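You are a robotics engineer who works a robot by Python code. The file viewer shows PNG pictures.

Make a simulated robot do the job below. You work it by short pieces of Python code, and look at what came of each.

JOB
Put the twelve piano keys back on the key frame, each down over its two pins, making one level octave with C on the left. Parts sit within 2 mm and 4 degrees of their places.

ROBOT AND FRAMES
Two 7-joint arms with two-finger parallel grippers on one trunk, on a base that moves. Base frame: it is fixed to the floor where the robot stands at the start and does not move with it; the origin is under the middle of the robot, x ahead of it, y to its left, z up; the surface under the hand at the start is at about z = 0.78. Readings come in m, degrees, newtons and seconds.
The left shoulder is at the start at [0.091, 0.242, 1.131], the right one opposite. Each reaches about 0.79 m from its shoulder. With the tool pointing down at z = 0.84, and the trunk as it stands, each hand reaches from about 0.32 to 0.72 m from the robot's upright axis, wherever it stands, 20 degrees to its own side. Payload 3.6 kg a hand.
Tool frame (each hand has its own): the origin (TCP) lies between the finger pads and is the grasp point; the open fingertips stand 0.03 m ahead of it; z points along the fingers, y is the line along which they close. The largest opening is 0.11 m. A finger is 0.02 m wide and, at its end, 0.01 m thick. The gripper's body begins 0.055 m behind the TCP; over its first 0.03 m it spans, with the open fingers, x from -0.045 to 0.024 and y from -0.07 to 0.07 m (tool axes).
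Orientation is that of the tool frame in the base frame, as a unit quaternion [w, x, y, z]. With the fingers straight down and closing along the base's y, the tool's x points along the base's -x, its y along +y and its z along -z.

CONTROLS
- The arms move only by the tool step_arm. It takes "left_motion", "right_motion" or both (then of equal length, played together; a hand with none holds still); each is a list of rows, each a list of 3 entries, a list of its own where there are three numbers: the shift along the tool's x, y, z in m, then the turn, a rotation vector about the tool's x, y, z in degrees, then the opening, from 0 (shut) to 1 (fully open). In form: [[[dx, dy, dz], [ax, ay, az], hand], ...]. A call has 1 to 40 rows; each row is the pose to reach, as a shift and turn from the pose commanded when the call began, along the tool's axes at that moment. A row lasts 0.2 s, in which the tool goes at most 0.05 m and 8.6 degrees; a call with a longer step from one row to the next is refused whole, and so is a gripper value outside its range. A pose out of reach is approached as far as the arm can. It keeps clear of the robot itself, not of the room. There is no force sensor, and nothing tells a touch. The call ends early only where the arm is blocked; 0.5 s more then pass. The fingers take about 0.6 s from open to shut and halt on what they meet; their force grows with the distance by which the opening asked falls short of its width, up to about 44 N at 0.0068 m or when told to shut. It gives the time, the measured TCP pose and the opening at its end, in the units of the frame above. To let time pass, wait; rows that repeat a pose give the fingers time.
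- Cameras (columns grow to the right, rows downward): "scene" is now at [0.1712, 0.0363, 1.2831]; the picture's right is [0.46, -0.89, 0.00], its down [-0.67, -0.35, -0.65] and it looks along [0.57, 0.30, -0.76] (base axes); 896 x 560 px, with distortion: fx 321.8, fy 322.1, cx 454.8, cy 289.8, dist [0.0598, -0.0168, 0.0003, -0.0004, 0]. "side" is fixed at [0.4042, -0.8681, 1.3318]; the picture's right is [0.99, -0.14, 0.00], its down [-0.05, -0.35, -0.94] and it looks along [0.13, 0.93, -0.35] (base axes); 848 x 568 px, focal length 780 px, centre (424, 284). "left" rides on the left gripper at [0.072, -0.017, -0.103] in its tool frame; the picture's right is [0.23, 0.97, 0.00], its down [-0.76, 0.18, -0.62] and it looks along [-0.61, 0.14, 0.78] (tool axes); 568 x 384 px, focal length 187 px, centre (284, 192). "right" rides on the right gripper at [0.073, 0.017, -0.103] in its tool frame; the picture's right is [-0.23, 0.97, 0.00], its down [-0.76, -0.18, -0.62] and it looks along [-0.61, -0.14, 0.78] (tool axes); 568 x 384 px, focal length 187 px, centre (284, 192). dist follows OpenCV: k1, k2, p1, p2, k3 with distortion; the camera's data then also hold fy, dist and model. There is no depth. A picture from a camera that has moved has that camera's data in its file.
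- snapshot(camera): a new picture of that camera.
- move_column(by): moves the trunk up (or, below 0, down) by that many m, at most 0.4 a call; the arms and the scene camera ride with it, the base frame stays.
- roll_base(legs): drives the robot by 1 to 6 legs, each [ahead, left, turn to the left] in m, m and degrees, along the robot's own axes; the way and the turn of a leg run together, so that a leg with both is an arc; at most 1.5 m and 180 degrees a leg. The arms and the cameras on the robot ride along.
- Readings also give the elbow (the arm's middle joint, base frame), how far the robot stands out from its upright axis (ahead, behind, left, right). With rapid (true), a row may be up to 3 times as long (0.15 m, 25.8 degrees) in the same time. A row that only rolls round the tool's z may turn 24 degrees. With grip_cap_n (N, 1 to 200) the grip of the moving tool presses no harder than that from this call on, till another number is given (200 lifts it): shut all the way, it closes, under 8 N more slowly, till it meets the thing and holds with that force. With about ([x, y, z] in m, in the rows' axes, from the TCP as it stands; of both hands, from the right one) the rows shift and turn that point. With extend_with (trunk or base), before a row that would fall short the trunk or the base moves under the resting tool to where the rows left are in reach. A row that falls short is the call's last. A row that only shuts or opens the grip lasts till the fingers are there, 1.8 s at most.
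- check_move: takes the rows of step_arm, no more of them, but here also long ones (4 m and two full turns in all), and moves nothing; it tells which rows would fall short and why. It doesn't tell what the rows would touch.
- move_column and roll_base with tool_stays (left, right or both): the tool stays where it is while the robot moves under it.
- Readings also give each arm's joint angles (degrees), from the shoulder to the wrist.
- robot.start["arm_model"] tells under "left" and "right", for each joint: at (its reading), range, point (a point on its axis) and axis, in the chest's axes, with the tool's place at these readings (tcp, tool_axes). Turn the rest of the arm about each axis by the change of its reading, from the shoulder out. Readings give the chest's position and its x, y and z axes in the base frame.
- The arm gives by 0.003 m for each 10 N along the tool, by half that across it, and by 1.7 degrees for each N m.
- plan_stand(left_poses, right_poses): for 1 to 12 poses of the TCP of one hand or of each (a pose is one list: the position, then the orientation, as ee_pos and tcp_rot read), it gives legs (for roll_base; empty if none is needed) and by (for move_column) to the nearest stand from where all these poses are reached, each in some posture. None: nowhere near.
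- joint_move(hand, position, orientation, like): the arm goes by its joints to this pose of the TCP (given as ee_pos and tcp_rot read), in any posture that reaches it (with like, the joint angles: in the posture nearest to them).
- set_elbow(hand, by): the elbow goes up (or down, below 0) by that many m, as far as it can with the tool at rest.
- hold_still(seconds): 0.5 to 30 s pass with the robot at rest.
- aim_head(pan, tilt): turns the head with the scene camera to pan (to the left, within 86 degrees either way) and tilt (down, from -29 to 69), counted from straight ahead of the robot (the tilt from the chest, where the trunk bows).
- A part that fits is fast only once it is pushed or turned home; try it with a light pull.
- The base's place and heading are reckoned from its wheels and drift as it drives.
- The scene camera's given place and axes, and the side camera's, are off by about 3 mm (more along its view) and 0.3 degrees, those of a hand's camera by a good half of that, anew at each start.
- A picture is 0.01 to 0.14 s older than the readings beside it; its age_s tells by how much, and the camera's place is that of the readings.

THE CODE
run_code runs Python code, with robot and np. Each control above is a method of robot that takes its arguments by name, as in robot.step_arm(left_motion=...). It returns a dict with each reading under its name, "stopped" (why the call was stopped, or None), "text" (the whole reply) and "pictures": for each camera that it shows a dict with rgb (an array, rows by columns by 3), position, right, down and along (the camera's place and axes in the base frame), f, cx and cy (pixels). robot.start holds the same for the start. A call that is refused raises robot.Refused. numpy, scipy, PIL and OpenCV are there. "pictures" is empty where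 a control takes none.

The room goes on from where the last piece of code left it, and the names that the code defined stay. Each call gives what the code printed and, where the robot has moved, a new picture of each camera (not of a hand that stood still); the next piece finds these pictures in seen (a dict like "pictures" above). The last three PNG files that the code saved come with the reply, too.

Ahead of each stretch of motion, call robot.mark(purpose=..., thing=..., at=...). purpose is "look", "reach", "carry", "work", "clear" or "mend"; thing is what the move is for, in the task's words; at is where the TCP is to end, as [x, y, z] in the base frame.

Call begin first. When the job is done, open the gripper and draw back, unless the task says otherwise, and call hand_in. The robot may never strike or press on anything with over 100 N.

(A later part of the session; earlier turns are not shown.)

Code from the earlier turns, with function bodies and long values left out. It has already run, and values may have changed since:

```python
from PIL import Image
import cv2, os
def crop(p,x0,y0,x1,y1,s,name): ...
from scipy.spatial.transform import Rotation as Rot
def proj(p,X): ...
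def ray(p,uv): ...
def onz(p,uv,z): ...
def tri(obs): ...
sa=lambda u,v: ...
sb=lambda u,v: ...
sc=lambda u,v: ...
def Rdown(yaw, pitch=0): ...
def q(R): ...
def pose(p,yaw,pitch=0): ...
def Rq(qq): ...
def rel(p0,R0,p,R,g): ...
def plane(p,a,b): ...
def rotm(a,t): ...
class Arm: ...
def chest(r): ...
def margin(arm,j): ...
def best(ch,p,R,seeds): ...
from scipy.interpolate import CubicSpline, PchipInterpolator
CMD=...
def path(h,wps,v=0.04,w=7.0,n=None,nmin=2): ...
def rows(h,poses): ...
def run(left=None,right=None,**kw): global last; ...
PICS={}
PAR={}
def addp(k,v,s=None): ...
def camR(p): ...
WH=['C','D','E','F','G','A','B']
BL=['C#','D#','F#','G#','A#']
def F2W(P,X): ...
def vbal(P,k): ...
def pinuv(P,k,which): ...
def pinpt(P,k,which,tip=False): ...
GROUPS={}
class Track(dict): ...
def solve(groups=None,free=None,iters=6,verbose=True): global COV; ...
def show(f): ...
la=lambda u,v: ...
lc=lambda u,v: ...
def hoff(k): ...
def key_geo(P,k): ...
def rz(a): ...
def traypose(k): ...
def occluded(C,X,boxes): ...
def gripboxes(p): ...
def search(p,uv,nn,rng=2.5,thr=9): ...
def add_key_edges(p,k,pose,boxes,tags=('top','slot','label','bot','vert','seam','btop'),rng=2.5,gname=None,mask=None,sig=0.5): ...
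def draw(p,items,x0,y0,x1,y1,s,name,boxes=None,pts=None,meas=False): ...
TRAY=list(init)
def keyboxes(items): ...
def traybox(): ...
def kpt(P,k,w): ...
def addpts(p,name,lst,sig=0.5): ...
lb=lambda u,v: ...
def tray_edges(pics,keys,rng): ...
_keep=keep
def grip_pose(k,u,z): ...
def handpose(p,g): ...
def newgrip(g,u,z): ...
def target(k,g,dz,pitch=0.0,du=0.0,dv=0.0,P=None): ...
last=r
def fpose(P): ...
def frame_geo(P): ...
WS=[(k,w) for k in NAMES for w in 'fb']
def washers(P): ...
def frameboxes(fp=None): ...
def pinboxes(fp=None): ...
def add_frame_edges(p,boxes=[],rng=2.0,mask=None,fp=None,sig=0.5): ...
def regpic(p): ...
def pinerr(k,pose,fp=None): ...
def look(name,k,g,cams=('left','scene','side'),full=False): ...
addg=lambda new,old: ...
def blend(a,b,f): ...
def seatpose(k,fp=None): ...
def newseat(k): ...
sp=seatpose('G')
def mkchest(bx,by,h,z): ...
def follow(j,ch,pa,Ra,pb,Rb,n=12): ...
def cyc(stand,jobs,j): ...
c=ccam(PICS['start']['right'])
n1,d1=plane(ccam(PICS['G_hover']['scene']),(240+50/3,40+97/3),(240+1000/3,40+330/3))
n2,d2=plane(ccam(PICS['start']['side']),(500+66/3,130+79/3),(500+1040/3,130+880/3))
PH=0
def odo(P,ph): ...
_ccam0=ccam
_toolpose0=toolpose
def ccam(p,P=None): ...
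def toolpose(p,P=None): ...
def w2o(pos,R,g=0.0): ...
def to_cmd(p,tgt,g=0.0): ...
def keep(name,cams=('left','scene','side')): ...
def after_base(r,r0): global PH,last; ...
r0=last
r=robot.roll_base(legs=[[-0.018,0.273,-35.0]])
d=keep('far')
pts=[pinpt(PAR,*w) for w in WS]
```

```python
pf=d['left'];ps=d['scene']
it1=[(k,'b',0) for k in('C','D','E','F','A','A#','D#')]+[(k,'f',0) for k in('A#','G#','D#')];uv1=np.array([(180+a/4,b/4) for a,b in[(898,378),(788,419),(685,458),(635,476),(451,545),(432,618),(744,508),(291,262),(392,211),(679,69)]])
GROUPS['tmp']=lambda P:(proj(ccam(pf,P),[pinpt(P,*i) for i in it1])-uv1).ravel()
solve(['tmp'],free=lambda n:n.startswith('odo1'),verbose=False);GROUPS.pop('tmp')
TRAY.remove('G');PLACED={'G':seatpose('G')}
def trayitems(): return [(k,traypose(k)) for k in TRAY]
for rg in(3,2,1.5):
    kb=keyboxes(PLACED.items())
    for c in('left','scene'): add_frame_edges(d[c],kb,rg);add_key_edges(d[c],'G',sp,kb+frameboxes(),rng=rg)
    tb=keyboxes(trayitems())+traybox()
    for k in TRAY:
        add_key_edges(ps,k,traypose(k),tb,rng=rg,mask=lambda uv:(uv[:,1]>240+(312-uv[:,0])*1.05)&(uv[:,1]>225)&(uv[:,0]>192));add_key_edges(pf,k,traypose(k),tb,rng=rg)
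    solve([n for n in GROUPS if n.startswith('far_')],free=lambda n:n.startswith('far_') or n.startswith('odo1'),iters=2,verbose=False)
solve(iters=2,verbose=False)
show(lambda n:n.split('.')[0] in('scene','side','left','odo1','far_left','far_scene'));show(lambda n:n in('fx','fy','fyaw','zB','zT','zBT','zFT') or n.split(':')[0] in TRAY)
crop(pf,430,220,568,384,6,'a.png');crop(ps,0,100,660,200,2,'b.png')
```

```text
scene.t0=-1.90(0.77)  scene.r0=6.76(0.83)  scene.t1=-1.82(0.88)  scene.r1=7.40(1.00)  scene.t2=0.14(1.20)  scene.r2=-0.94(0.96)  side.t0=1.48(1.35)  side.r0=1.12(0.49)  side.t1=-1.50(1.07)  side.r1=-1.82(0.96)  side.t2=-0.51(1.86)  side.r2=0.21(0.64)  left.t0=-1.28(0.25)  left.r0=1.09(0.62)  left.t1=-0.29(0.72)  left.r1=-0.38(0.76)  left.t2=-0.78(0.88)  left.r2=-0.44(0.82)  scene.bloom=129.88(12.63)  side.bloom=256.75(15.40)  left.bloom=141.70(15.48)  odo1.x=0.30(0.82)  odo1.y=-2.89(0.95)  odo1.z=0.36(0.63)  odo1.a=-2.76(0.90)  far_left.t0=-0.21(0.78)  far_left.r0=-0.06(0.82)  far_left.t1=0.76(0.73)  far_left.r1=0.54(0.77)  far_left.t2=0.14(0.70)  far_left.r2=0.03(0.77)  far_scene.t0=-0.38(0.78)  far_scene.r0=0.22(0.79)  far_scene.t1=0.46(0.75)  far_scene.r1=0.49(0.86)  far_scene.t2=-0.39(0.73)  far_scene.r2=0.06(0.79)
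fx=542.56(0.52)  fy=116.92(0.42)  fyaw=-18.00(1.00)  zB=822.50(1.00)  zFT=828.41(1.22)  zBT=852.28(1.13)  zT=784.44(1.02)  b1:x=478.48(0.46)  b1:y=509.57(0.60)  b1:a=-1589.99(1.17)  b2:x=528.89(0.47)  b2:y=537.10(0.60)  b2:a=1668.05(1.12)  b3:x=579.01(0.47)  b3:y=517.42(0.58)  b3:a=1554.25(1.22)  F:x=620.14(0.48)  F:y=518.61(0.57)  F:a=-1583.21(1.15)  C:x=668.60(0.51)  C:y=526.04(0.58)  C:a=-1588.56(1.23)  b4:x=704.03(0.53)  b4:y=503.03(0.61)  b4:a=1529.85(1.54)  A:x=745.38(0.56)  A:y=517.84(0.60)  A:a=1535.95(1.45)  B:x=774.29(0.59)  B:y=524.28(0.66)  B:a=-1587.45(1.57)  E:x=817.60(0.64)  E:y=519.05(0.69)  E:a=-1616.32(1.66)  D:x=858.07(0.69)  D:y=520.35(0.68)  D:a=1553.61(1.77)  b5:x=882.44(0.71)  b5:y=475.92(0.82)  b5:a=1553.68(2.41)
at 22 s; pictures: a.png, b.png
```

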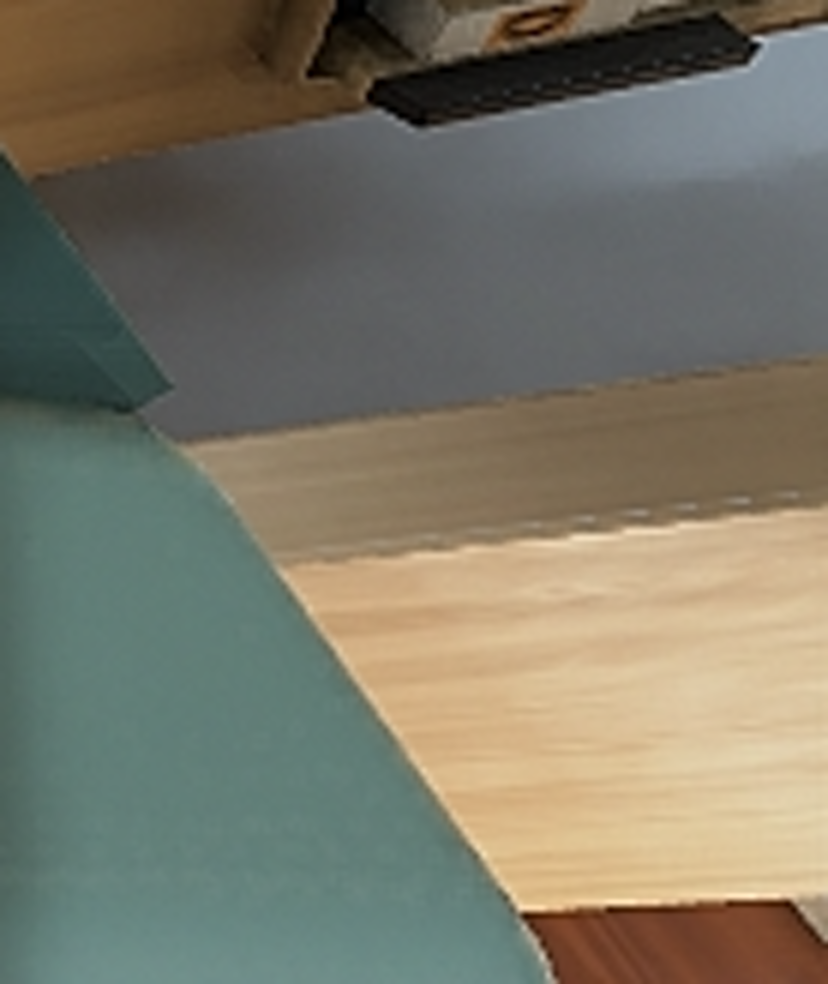

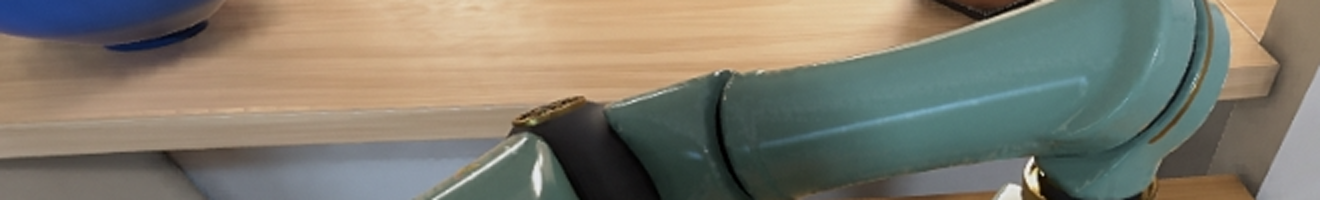

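```python
cs_=ccam(PICS['start']['side']);cf=ccam(pf)
for nm,a,b in(('top',((430+285/6,220+563/6),(430+828/6,220+500/6)),((500+66/3,130+79/3),(500+1040/3,130+880/3))),('bottom',((430+180/6,220+443/6),(430+828/6,220+357/6)),((500+62/3,130+115/3),(500+1040/3,130+985/3)))):
    n1,d1=plane(cf,*a);n2,d2=plane(cs_,*b)
    print(nm,[np.linalg.solve(np.array([[n1[0],n1[2]],[n2[0],n2[2]]]),[d1-n1[1]*y,d2-n2[1]*y]) for y in(0.35,0.5)])
def yawof(R): x=R.as_matrix()[:,0];return np.degrees(np.arctan2(-x[1],-x[0]))
def path(h,wps,v=0.04,w=7.0,n=None,nmin=2,a=0.25,ws=None):
    p0,R0,g0=CMD[h]
    Ps=np.array([p0]+[np.array(x[0],float) for x in wps]);Rs=[R0]+[x[1] for x in wps];Gs=np.array([g0]+[x[2] for x in wps])
    rv=np.array([(R0.inv()*r).as_rotvec() for r in Rs]);vs=v if hasattr(v,'__len__') else [v]*len(wps)
    d=[max(np.linalg.norm(Ps[i+1]-Ps[i])/vs[i],np.degrees((Rs[i].inv()*Rs[i+1]).magnitude())/w,0.3) for i in range(len(wps))]
    s=np.r_[0,np.cumsum(d)];fp=PchipInterpolator(s,Ps);fr=PchipInterpolator(s,rv);fg=PchipInterpolator(s,Gs)
    N=n or max(nmin,int(np.ceil(s[-1]*1.05)))
    while True:
        t=np.arange(1,N+1)/N;aa=min(a,2.0/N)
        e=np.where(t<aa,t*t/(2*aa*(1-aa)),np.where(t>1-aa,1-(1-t)**2/(2*aa*(1-aa)),(t-aa/2)/(1-aa)))*s[-1]
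        out=[(fp(x),R0*Rot.from_rotvec(fr(x)),float(np.clip(fg(x),0,1))) for x in e];pp=[(p0,R0,g0)]+out
        if n or all(np.linalg.norm(pp[i+1][0]-pp[i][0])<0.049 and np.degrees((pp[i][1].inv()*pp[i+1][1]).magnitude())<8.4 for i in range(N)): return out
        N+=1
Z=np.array([0,0,1.])
def check(pp,extra=[]):
    c=robot.check_move(left_motion=rows('left',pp+extra))['text'];print(len(pp),c);return c.startswith('every')
def slotpose(s,dz,u=-0.045,z=0.036):
    ub,vb=pinuv(PAR,s,'b');return F2W(PAR,np.array([ub+u,vb,PAR['zB']+dz+z]))[0],Rdown(np.degrees(PAR['fyaw']))
def reach_path(k,u,z,op,pre=[],hov=0.03,gpose=None):
    g,gR=gpose or grip_pose(k,u,z);p0=CMD['left'][0]
    wp=pre+[w2o(g+Z*(hov+0.035),gR,op),w2o(g+Z*hov,gR,op)]
    pp=path('left',wp,v=[0.025]*len(pre)+[0.04,0.022])
    return pp,g,gR
def look_tray(name,k,near=(),cams=('left',)):
    d=keep(name);p=d['left'];tb=keyboxes(trayitems())+traybox()
    for rg in(3,2,1.5):
        for kk in TRAY:
            if abs(PAR[kk+':x']-PAR[k+':x'])<0.13: add_key_edges(p,kk,traypose(kk),tb,rng=rg)
        solve([n for n in GROUPS if n.startswith(name+'_')],free=lambda n:n.startswith(name+'_'),iters=2,verbose=rg==1.5)
    t,R=toolpose(p);tk,Rk=traypose(k)(PAR);print('tool in key axes',np.round((t-tk)@Rk*1e3,2),'rot',np.round(Rot.from_matrix(Rk.T@R@np.diag([-1,1,-1])).as_rotvec(degrees=True),2))
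    return d
pp,g,gR=reach_path('A',-0.045,0.006,0.175)
sl_=slotpose('A',0.036)
if check(pp,[w2o(g,gR),w2o(g+Z*0.08,gR),w2o(sl_[0]+Z*0.03,sl_[1]),w2o(sl_[0]-Z*0.036,sl_[1])]):
    robot.mark(purpose='reach',thing='A key',at=list(map(float,w2o(g,gR)[0])))
    run(pp);d=look_tray('A_pre','A');draw(d['left'],trayitems(),134,0,434,260,4,'a.png',keyboxes(trayitems()))
```

```text
top [array([0.9584, 0.9075]), array([0.9614, 0.9073])]
bottom [array([0.9582, 0.872 ]), array([0.9594, 0.8734])]
32 every row is in reach
t 29.1 L [0.7391 0.4771 0.8475] err mm [-3.1 -0.7 -2.6] deg [-0.08  0.24 -0.11] w 0.0195 j [75.6, 83.9, -72.0, 89.2, 116.9, -97.0, 156.7]
{'A_pre_left:F': (200, 0.14), 'A_pre_left:C': (145, 0.13), 'A_pre_left:b4': (29, 0.76), 'A_pre_left:A': (118, 0.34), 'A_pre_left:B': (90, 0.35), 'A_pre_left:E': (175, 0.3), 'A_pre_left:D': (145, 0.48)}
tool in key axes [-46.29   3.17  63.3 ] rot [ 0.14  0.11 -0.04]
at 29 s; pictures: scene, left, side, a.png
```

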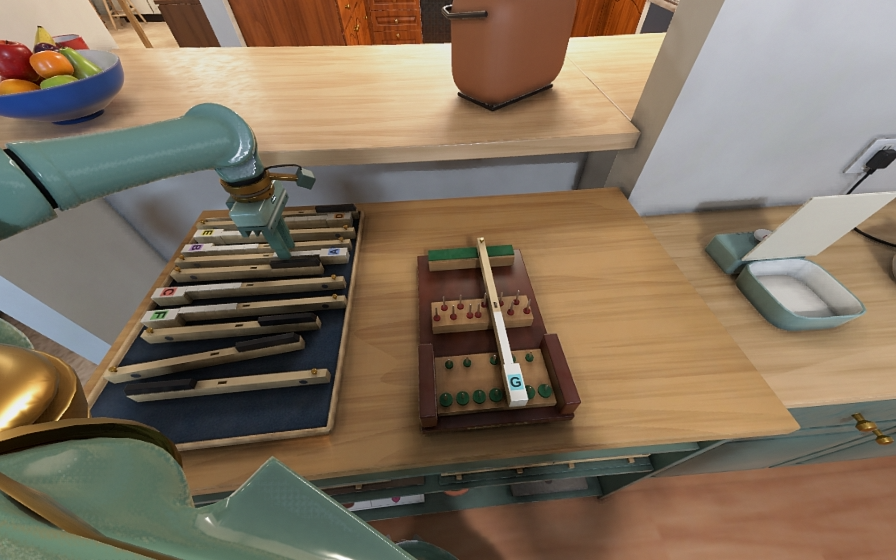

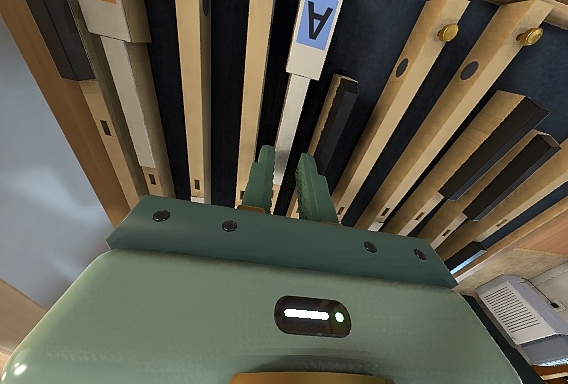

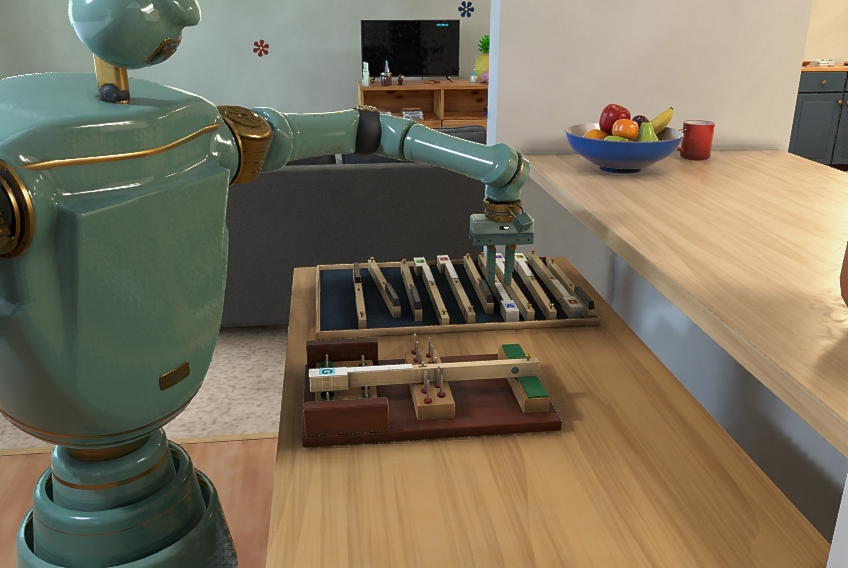

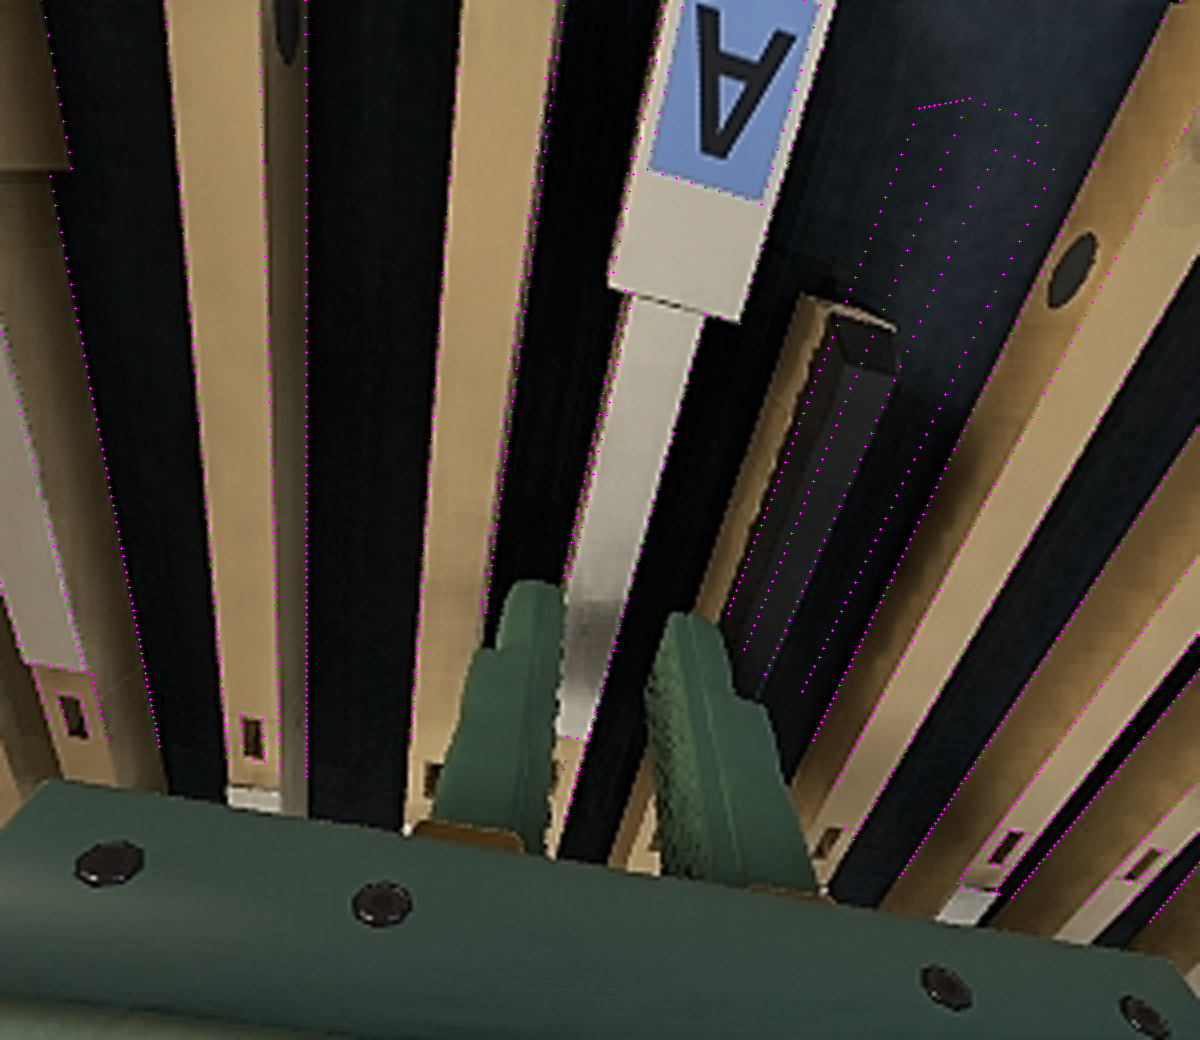

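```python
for p_,R_,g_ in pp: print(p_,round(yawof(R_),1),round(g_,3))
a=PICS['far']['side']['rgb'][235:345,310:610];b=d['side']['rgb'][235:345,310:610]
Image.fromarray(cv2.resize(np.vstack([a,b]),None,fx=4,fy=4,interpolation=cv2.INTER_CUBIC)).save('a.png')
a=PICS['far']['scene']['rgb'][195:330,170:380];b=d['scene']['rgb'][195:330,170:380]
Image.fromarray(cv2.resize(np.vstack([a,b]),None,fx=5,fy=5,interpolation=cv2.INTER_CUBIC)).save('b.png')
print(last['text'])
```

```text
[0.5316 0.0792 0.9341] -33.4 0.2
[0.5426 0.1    0.934 ] -27.1 0.198
[0.5568 0.1269 0.9339] -18.9 0.197
[0.5705 0.1529 0.9336] -10.9 0.195
[0.5838 0.1779 0.9333] -3.3 0.193
[0.5965 0.2021 0.9328] 4.1 0.192
[0.6088 0.2253 0.9322] 11.1 0.191
[0.6205 0.2475 0.9315] 17.9 0.189
[0.6318 0.2688 0.9307] 24.4 0.188
[0.6425 0.2891 0.9298] 30.6 0.187
[0.6527 0.3084 0.9287] 36.5 0.185
[0.6624 0.3268 0.9275] 42.1 0.184
[0.6716 0.3441 0.9262] 47.4 0.183
[0.6802 0.3605 0.9247] 52.4 0.182
[0.6883 0.3758 0.9231] 57.0 0.181
[0.6958 0.39   0.9213] 61.4 0.18
[0.7028 0.4033 0.9194] 65.4 0.18
[0.7093 0.4155 0.9173] 69.2 0.179
[0.7152 0.4266 0.9151] 72.6 0.178
[0.7205 0.4367 0.9127] 75.6 0.178
[0.7252 0.4457 0.9101] 78.4 0.177
[0.7294 0.4536 0.9073] 80.8 0.176
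[0.733  0.4604 0.9044] 82.9 0.176
[0.736  0.4661 0.9014] 84.6 0.176
[0.7384 0.4707 0.8981] 86.0 0.175
[0.7403 0.4741 0.8946] 87.0 0.175
[0.7415 0.4765 0.891 ] 87.8 0.175
[0.7421 0.4776 0.8872] 88.1 0.175
[0.7422 0.4778 0.8815] 88.2 0.175
[0.7422 0.4778 0.867 ] 88.2 0.175
[0.7422 0.4778 0.854 ] 88.2 0.175
[0.7422 0.4778 0.8501] 88.2 0.175
time_s: 29.1
left_ee_pos: [0.7391, 0.4771, 0.8475]
left_tcp_rot: [-0.002, -0.695, 0.719, 0.001]
left_width: 0.0195
left_joint angles: [75.6, 83.9, -72.0, 89.2, 116.9, -97.0, 156.7]
left_elbow: [0.5004, 0.6329, 1.0863]
right_ee_pos: [-0.064, -0.2755, 0.8977]
right_tcp_rot: [0.0, 0.636, 0.772, -0.001]
right_width: 0.1099
right_joint angles: [127.6, 134.6, -102.5, 132.4, 129.9, -133.3, 92.3]
right_elbow: [-0.2724, -0.0891, 1.0168]
left joints allow a turn about the tool's z of: [330.0, -10.0]
trunk travel left (down, up): [-0.223, 0.54]
robot x, y, heading: [0.0638, 0.2697, -34.1]
stands out: [0.524, 0.287, 0.62, 0.579]
chest position: [0.1291, 0.223, 1.11]
chest axes: [[0.8063, -0.5466, -0.226], [0.5611, 0.8277, 0.0], [0.1871, -0.1268, 0.9741]]
head pan, tilt: [27.7, 49.5]
at 29 s; pictures: a.png, b.png
```

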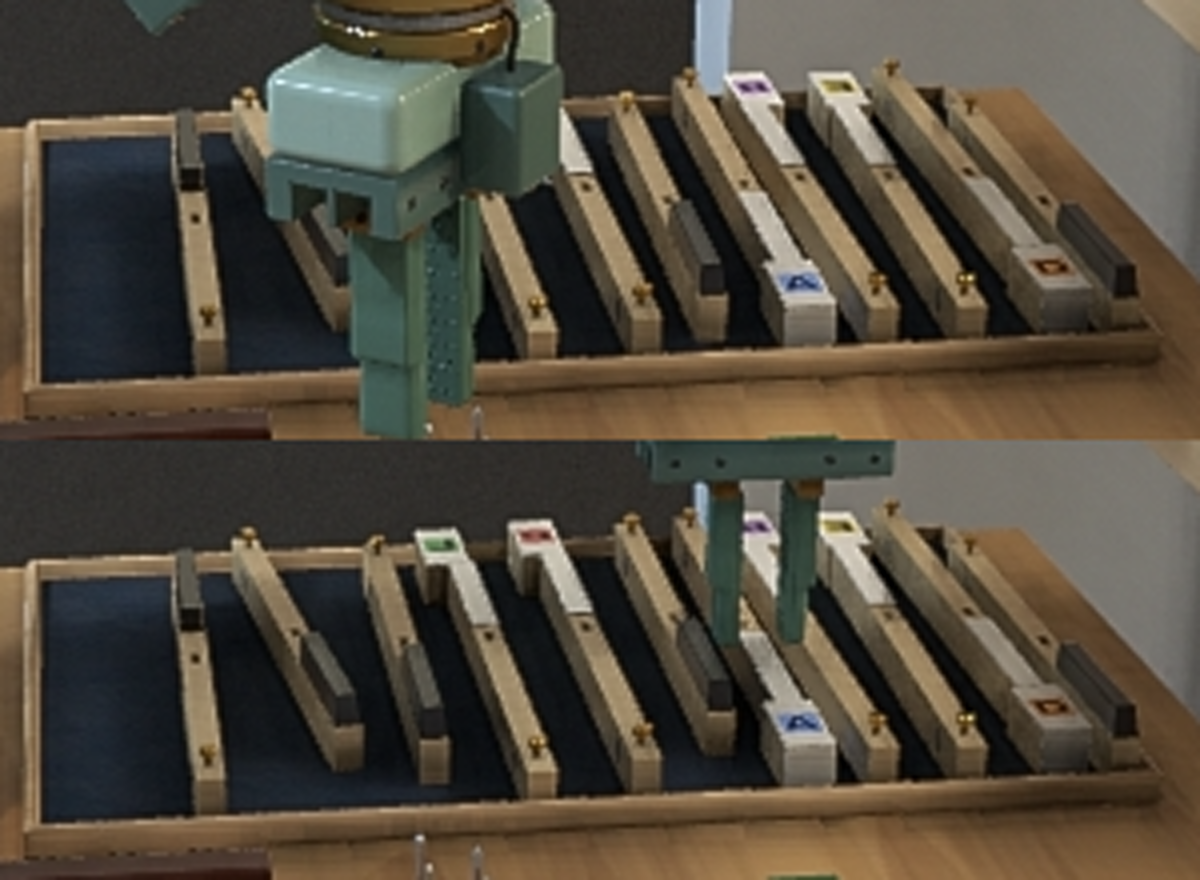

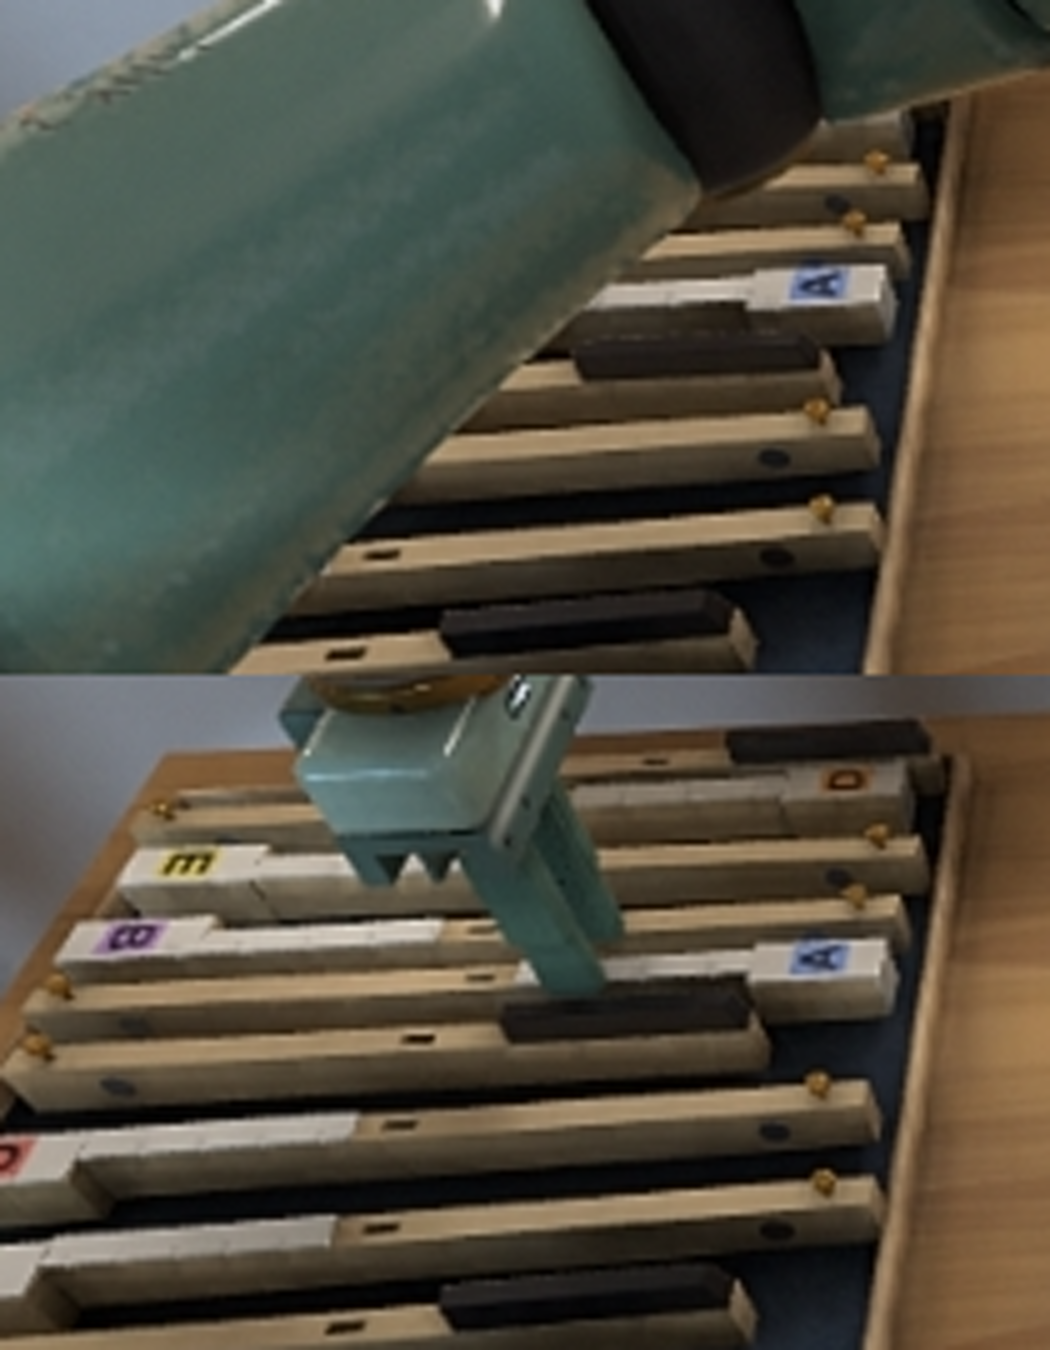

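```python
def rekey(k,new):
    """the key has moved: give it new parameters"""
    TRAY[TRAY.index(k)]=new
    for s in 'xya': addp(f'{new}:{s}',PAR[f'{k}:{s}'],0.05)
GROUPS.pop('A_pre_left:b4',None);rekey('b4','b4b')
cl=ccam(d['left']);a=onz(cl,la(868,372),PAR['zT']+PAR['H']+PAR['bH']);b=onz(ccam(d['scene']),(170+418/5,195+(1040-675)/5),PAR['zT']+PAR['H']);print(a,b)
PAR['b4b:x'],PAR['b4b:y']=b[:2];PAR['b4b:a']=np.arctan2(*(b-a)[1::-1])
def refit_tray(d,keys,free=(),rngs=(3,2,1.5),cams=('left','scene','side')):
    name=d['left']['name'][:-5]
    for rg in rngs:
        tb=keyboxes(trayitems())+traybox()
        for c in cams:
            for kk in keys: add_key_edges(d[c],kk,traypose(kk),tb,rng=rg)
        solve([n for n in GROUPS if n.startswith(name+'_')],free=lambda n:n.startswith(name+'_') or n.split(':')[0] in free,iters=2,verbose=rg==rngs[-1])
refit_tray(d,['F','C','b4b','A','B','E','D','b5'],free=('b4b',),rngs=(4,3,2,1.5))
kb=keyboxes(PLACED.items())
for c in('scene','side'): add_frame_edges(d[c],kb,1.5)
solve(iters=2,verbose=False)
show(lambda n:n.split(':')[0] in TRAY or n.split('.')[0] in('left','odo1','A_pre_left'))
print('frame still?',[np.round(np.median(np.abs(GROUPS[f'A_pre_{c}:frame'](PAR))),2) for c in('scene','side')])
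def gaps(k,u):
    t,R=traypose(k)(PAR);o=[]
    for kk in TRAY:
        if kk==k: continue
        t2,R2=traypose(kk)(PAR)
        for lo,hi in key_geo(PAR,kk)[3]:
            X=np.array([[a,b,0] for a in np.linspace(lo[0],hi[0],60) for b in(lo[1],hi[1])])@R2.T+t2;X=(X-t)@R;m=np.abs(X[:,0]-u)<0.013
            if m.any(): v=X[m,1];o.append((kk,round(v[np.abs(v).argmin()]*1e3,1),round(hi[2]*1e3)))
    return [a for a in o if abs(a[1])<40]
for k in TRAY: print(k,gaps(k,-0.045))
draw(d['left'],trayitems(),134,0,434,260,4,'a.png',keyboxes(trayitems()))
```

```text
[0.7096 0.4147 0.8189] [0.7138 0.531  0.8059]
{'A_pre_left:F': (200, 0.15), 'A_pre_left:C': (145, 0.14), 'A_pre_left:b4b': (74, 0.31), 'A_pre_left:A': (119, 0.32), 'A_pre_left:B': (90, 0.35), 'A_pre_left:E': (175, 0.29), 'A_pre_left:D': (145, 0.55), 'A_pre_left:b5': (139, 0.59), 'A_pre_scene:F': (167, 0.31), 'A_pre_scene:C': (161, 0.31), 'A_pre_scene:b4b': (115, 0.25), 'A_pre_scene:A': (97, 0.42), 'A_pre_scene:B': (84, 0.4), 'A_pre_scene:E': (83, 0.63), 'A_pre_scene:D': (68, 0.6), 'A_pre_scene:b5': (37, 0.24), 'A_pre_side:b4b': (51, 0.26)}
left.t0=-1.34(0.23)  left.r0=0.89(0.54)  left.t1=-0.16(0.68)  left.r1=-0.31(0.72)  left.t2=-0.72(0.83)  left.r2=-0.27(0.79)  left.bloom=146.03(14.15)  b1:x=478.45(0.42)  b1:y=509.40(0.51)  b1:a=-1590.01(1.13)  b2:x=528.81(0.43)  b2:y=536.91(0.51)  b2:a=1668.30(1.09)  b3:x=578.92(0.43)  b3:y=517.25(0.50)  b3:a=1554.53(1.17)  F:x=620.05(0.45)  F:y=518.39(0.48)  F:a=-1583.31(1.05)  C:x=668.51(0.48)  C:y=525.84(0.50)  C:a=-1588.42(1.07)  A:x=745.28(0.53)  A:y=517.64(0.52)  A:a=1536.70(1.13)  B:x=774.11(0.56)  B:y=524.11(0.57)  B:a=-1587.74(1.20)  E:x=817.42(0.59)  E:y=518.83(0.59)  E:a=-1616.92(1.20)  D:x=857.90(0.64)  D:y=520.35(0.58)  D:a=1553.25(1.27)  b5:x=882.14(0.65)  b5:y=475.60(0.61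)  b5:a=1554.84(1.57)  odo1.x=0.32(0.64)  odo1.y=-2.57(0.70)  odo1.z=-0.02(0.52)  odo1.a=-2.81(0.68)  A_pre_left.t0=-0.51(0.65)  A_pre_left.r0=-0.59(0.71)  A_pre_left.t1=-0.75(0.69)  A_pre_left.r1=0.56(0.69)  A_pre_left.t2=0.93(0.66)  A_pre_left.r2=0.22(0.68)  b4b:x=713.14(0.52)  b4b:y=531.54(0.58)  b4b:a=1533.95(1.47)
frame still? [np.float64(0.23), np.float64(0.33)]
b1 []
b2 [('b3', np.float64(-38.1), 21), ('b3', np.float64(-39.8), 34)]
b3 [('b2', np.float64(35.4), 21), ('b2', np.float64(37.4), 34), ('F', np.float64(-35.0), 21)]
F [('b3', np.float64(-34.7), 21)]
C [('b4b', np.float64(38.8), 21)]
b4b [('C', np.float64(37.2), 21), ('A', np.float64(-26.5), 23)]
A [('b4b', np.float64(26.5), 21), ('b4b', np.float64(28.4), 34), ('B', np.float64(-23.0), 21)]
B [('A', np.float64(-21.4), 21), ('E', np.float64(38.2), 23)]
E [('B', np.float64(-38.1), 23), ('D', np.float64(32.6), 21)]
D [('E', np.float64(35.1), 21), ('b5', np.float64(-18.8), 21)]
b5 [('D', np.float64(18.8), 23)]
at 29 s; pictures: a.png
```

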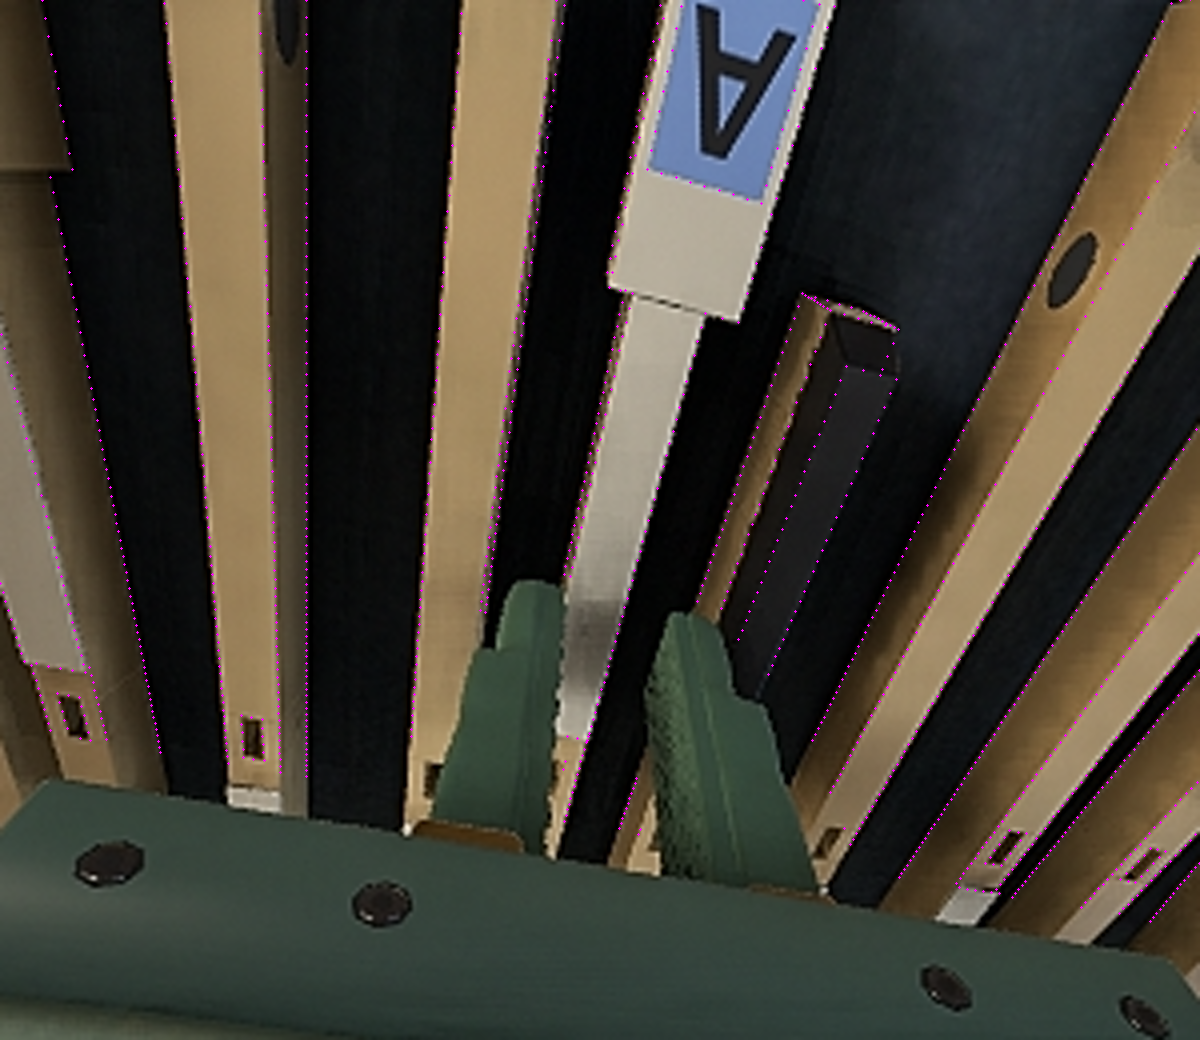

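```python
def path(h,wps,v=0.04,w=7.8,nmin=2):
    p0,R0,g0=CMD[h]
    Ps=np.array([p0]+[np.array(x[0],float) for x in wps]);Rs=[R0]+[x[1] for x in wps];Gs=np.array([g0]+[x[2] for x in wps])
    rv=np.array([(R0.inv()*r).as_rotvec() for r in Rs]);vs=np.array(v if hasattr(v,'__len__') else [v]*len(wps))
    d=[max(np.linalg.norm(Ps[i+1]-Ps[i]),np.degrees((Rs[i].inv()*Rs[i+1]).magnitude())*0.004,0.002)**0.5 for i in range(len(wps))]
    s=np.r_[0,np.cumsum(d)];fp=PchipInterpolator(s,Ps);fr=PchipInterpolator(s,rv);fg=PchipInterpolator(s,Gs)
    x=np.linspace(0,s[-1],800);xm=(x[1:]+x[:-1])/2;vv=np.interp(xm,(s[1:]+s[:-1])/2,vs)
    cost=np.r_[0,np.cumsum(np.maximum(np.linalg.norm(np.diff(fp(x),axis=0),axis=1)/vv,np.degrees(np.linalg.norm(np.diff(fr(x),axis=0),axis=1))/w)+1e-6)]
    N=max(nmin,int(np.ceil(cost[-1]+min(2,cost[-1]/3))));t=np.arange(1,N+1)/N;aa=min(0.25,2.0/N)
    e=np.where(t<aa,t*t/(2*aa*(1-aa)),np.where(t>1-aa,1-(1-t)**2/(2*aa*(1-aa)),(t-aa/2)/(1-aa)))
    return [(fp(a),R0*Rot.from_rotvec(fr(a)),float(np.clip(fg(a),0,1))) for a in np.interp(e*cost[-1],cost,x)]
def grasp(d,k,u,z,gname,op=None):
    op=op or CMD['left'][2];g,gR=grip_pose(k,u,z);c=to_cmd(d['left'],(g,gR),op);h=CMD['left'][0][2]-c[0][2]
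    robot.mark(purpose='reach',thing=(k if k in WH else 'sharp')+' key',at=list(map(float,c[0])))
    run(path('left',[(c[0]+Z*max(h-0.008,h*0.6),c[1],op),c],v=[0.008,0.016]))
    r=run([(c[0],c[1],0.0)]);newgrip(gname,u,z+0.03)
    d2=keep(gname,('left',));p=d2['left'];hp=handpose(p,gname);kk=k if k in WH else 'b'
    for rg in(4,3,2,1.5):
        add_key_edges(p,kk,hp,keyboxes([(kk,hp)]),rng=rg,tags=('top','label') if k in WH else('top','bot','vert','seam','btop','slot'))
        solve([n for n in GROUPS if n.startswith(gname+'_')],free=lambda n:n.startswith(gname+':'),iters=2,verbose=rg==1.5)
    GROUPS.pop(p['name']+':'+kk);show(lambda n:n.startswith(gname+':'));TRAY.remove(k);return r
BIAS=[np.zeros(3),Rot.identity()]   # command minus true pose, at the frame
def fcmd(tgt,g=0.0):
    a,B,_=w2o(*tgt);return (a+BIAS[0],BIAS[1]*B,g)
def setbias(p):
    t,R=_toolpose0(p,PAR);BIAS[0]=p['cmd'][0]-t;BIAS[1]=p['cmd'][1]*Rot.from_matrix(R).inv();print('bias',BIAS[0]*1e3,BIAS[1].as_rotvec(degrees=True))
def carry_path(s,g,dz=0.036,pitch=0.0,top=0.03):
    p0,R0,_=CMD['left'];c=fcmd(target(s,g,dz,pitch));m=Rot.from_rotvec(0.5*(R0.inv()*c[1]).as_rotvec())
    mid=(p0+c[0])/2;mid[2]=c[0][2]+top+0.012
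    return path('left',[(p0+Z*0.045,R0,0),(mid,R0*m,0),(c[0]+Z*top,c[1],0),c],v=[0.03,0.044,0.044,0.016]),c
def look(name,k,g,cams=('left','scene','side'),full=False,seats=False):
    d=keep(name,cams);hp=handpose(d['left'],g)
    for rg in(3,2,1.5):
        kb=keyboxes([(k,hp)]+list(PLACED.items()))
        for c in cams:
            add_frame_edges(d[c],kb,rg)
            add_key_edges(d[c],k,hp,kb+frameboxes(),rng=rg,tags=('top','label','bot','vert','slot','seam','btop') if c!='left' or k in BL else('top','label','slot'))
            for kk,sp in PLACED.items(): add_key_edges(d[c],kk,sp,kb+frameboxes(),rng=min(rg,2),tags=('top','label','btop'))
        gs=[n for n in GROUPS if n.startswith(name+'_')]
        solve(gs,free=lambda n:n.startswith(name+'_') or n.startswith(g+':'),iters=2,verbose=False)
    print({n.split('_')[-1]:(len(GROUPS[n](PAR)),round(float(np.median(np.abs(GROUPS[n](PAR)))),2)) for n in gs})
    show(lambda n:n.startswith(g+':') or n.startswith(name+'_left'))
    pinerr(k,hp);return d
def views(d,k=None,g=None):
    if k: hp=handpose(d['left'],g);it=[(k,hp)];draw(d['left'],it,134,0,434,260,4,'a.png',keyboxes(it+list(PLACED.items())),meas=True)
    else: crop(d['left'],134,0,434,260,4,'a.png')
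    u,v=proj(ccam(d['scene']),[0.53,0.115,0.84])[0].astype(int);crop(d['scene'],u-110,v-100,u+110,v+125,5,'b.png');crop(d['side'],300,325,560,425,5,'c.png')
grasp(d,'A',-0.045,0.006,'gA')
pp,c=carry_path('A','gA')
if check(pp,[(c[0]-Z*0.036,c[1],0)]):
    robot.mark(purpose='carry',thing='A key',at=list(map(float,c[0]-Z*0.035)))
    run(pp);d=look('A_over','A','gA');setbias(d['left']);views(d,'A','gA')
```

```text
t 30.3 L [0.7425 0.4774 0.8197] err mm [-3.  -1.7 -3.2] deg [-0.17 -0.08  0.31] w 0.0195 j [72.7, 82.4, -73.0, 87.0, 113.7, -91.3, 154.2]
t 31.0 L [0.7434 0.4772 0.8201] err mm [-2.1 -1.9 -2.8] deg [-0.17 -0.08  0.31] w 0.0118 j [72.7, 82.5, -73.0, 87.0, 113.7, -91.3, 154.2]
{'gA_left:A': (122, 0.25)}
gA:u=-45.43(0.09)  gA:z=35.90(0.40)  gA:v=0.13(0.11)  gA:rx=-0.32(4.92)  gA:ry=1.86(5.16)  gA:rz=-4.83(1.32)
18 every row is in reach
t 35.0 L [0.4934 0.0711 0.8936] err mm [-2.4 -2.5 -1. ] deg [-0.13  0.34  0.25] w 0.0118 j [90.5, 26.6, -79.6, 107.5, 122.2, -120.7, 154.3]
{'left:frame': (188, 0.19), 'scene:frame': (199, 0.25), 'side:frame': (73, 0.27), 'left:A': (124, 0.24), 'left:G': (84, 0.32), 'scene:A': (68, 0.24), 'scene:G': (67, 0.24), 'side:A': (180, 0.42)}
gA:u=-45.39(0.06)  gA:z=35.94(0.16)  gA:v=0.06(0.09)  gA:rx=3.17(4.18)  gA:ry=2.70(1.21)  gA:rz=-3.26(1.02)  A_over_left.t0=0.90(0.13)  A_over_left.r0=-0.42(0.78)  A_over_left.t1=0.78(0.16)  A_over_left.r1=1.35(0.65)  A_over_left.t2=0.40(0.13)  A_over_left.r2=-0.95(0.63)
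A balance [-2.93 -2.86 34.94] front [-2.93 -3.48 35.58] tail [-2.93 -2.08 34.14] rot [-0.03  0.28  0.27]
bias [2.7639 2.9445 0.8061] [ 0.2268 -0.2326 -0.18  ]
at 35 s; pictures: scene, left, side, a.png, b.png, c.png
```

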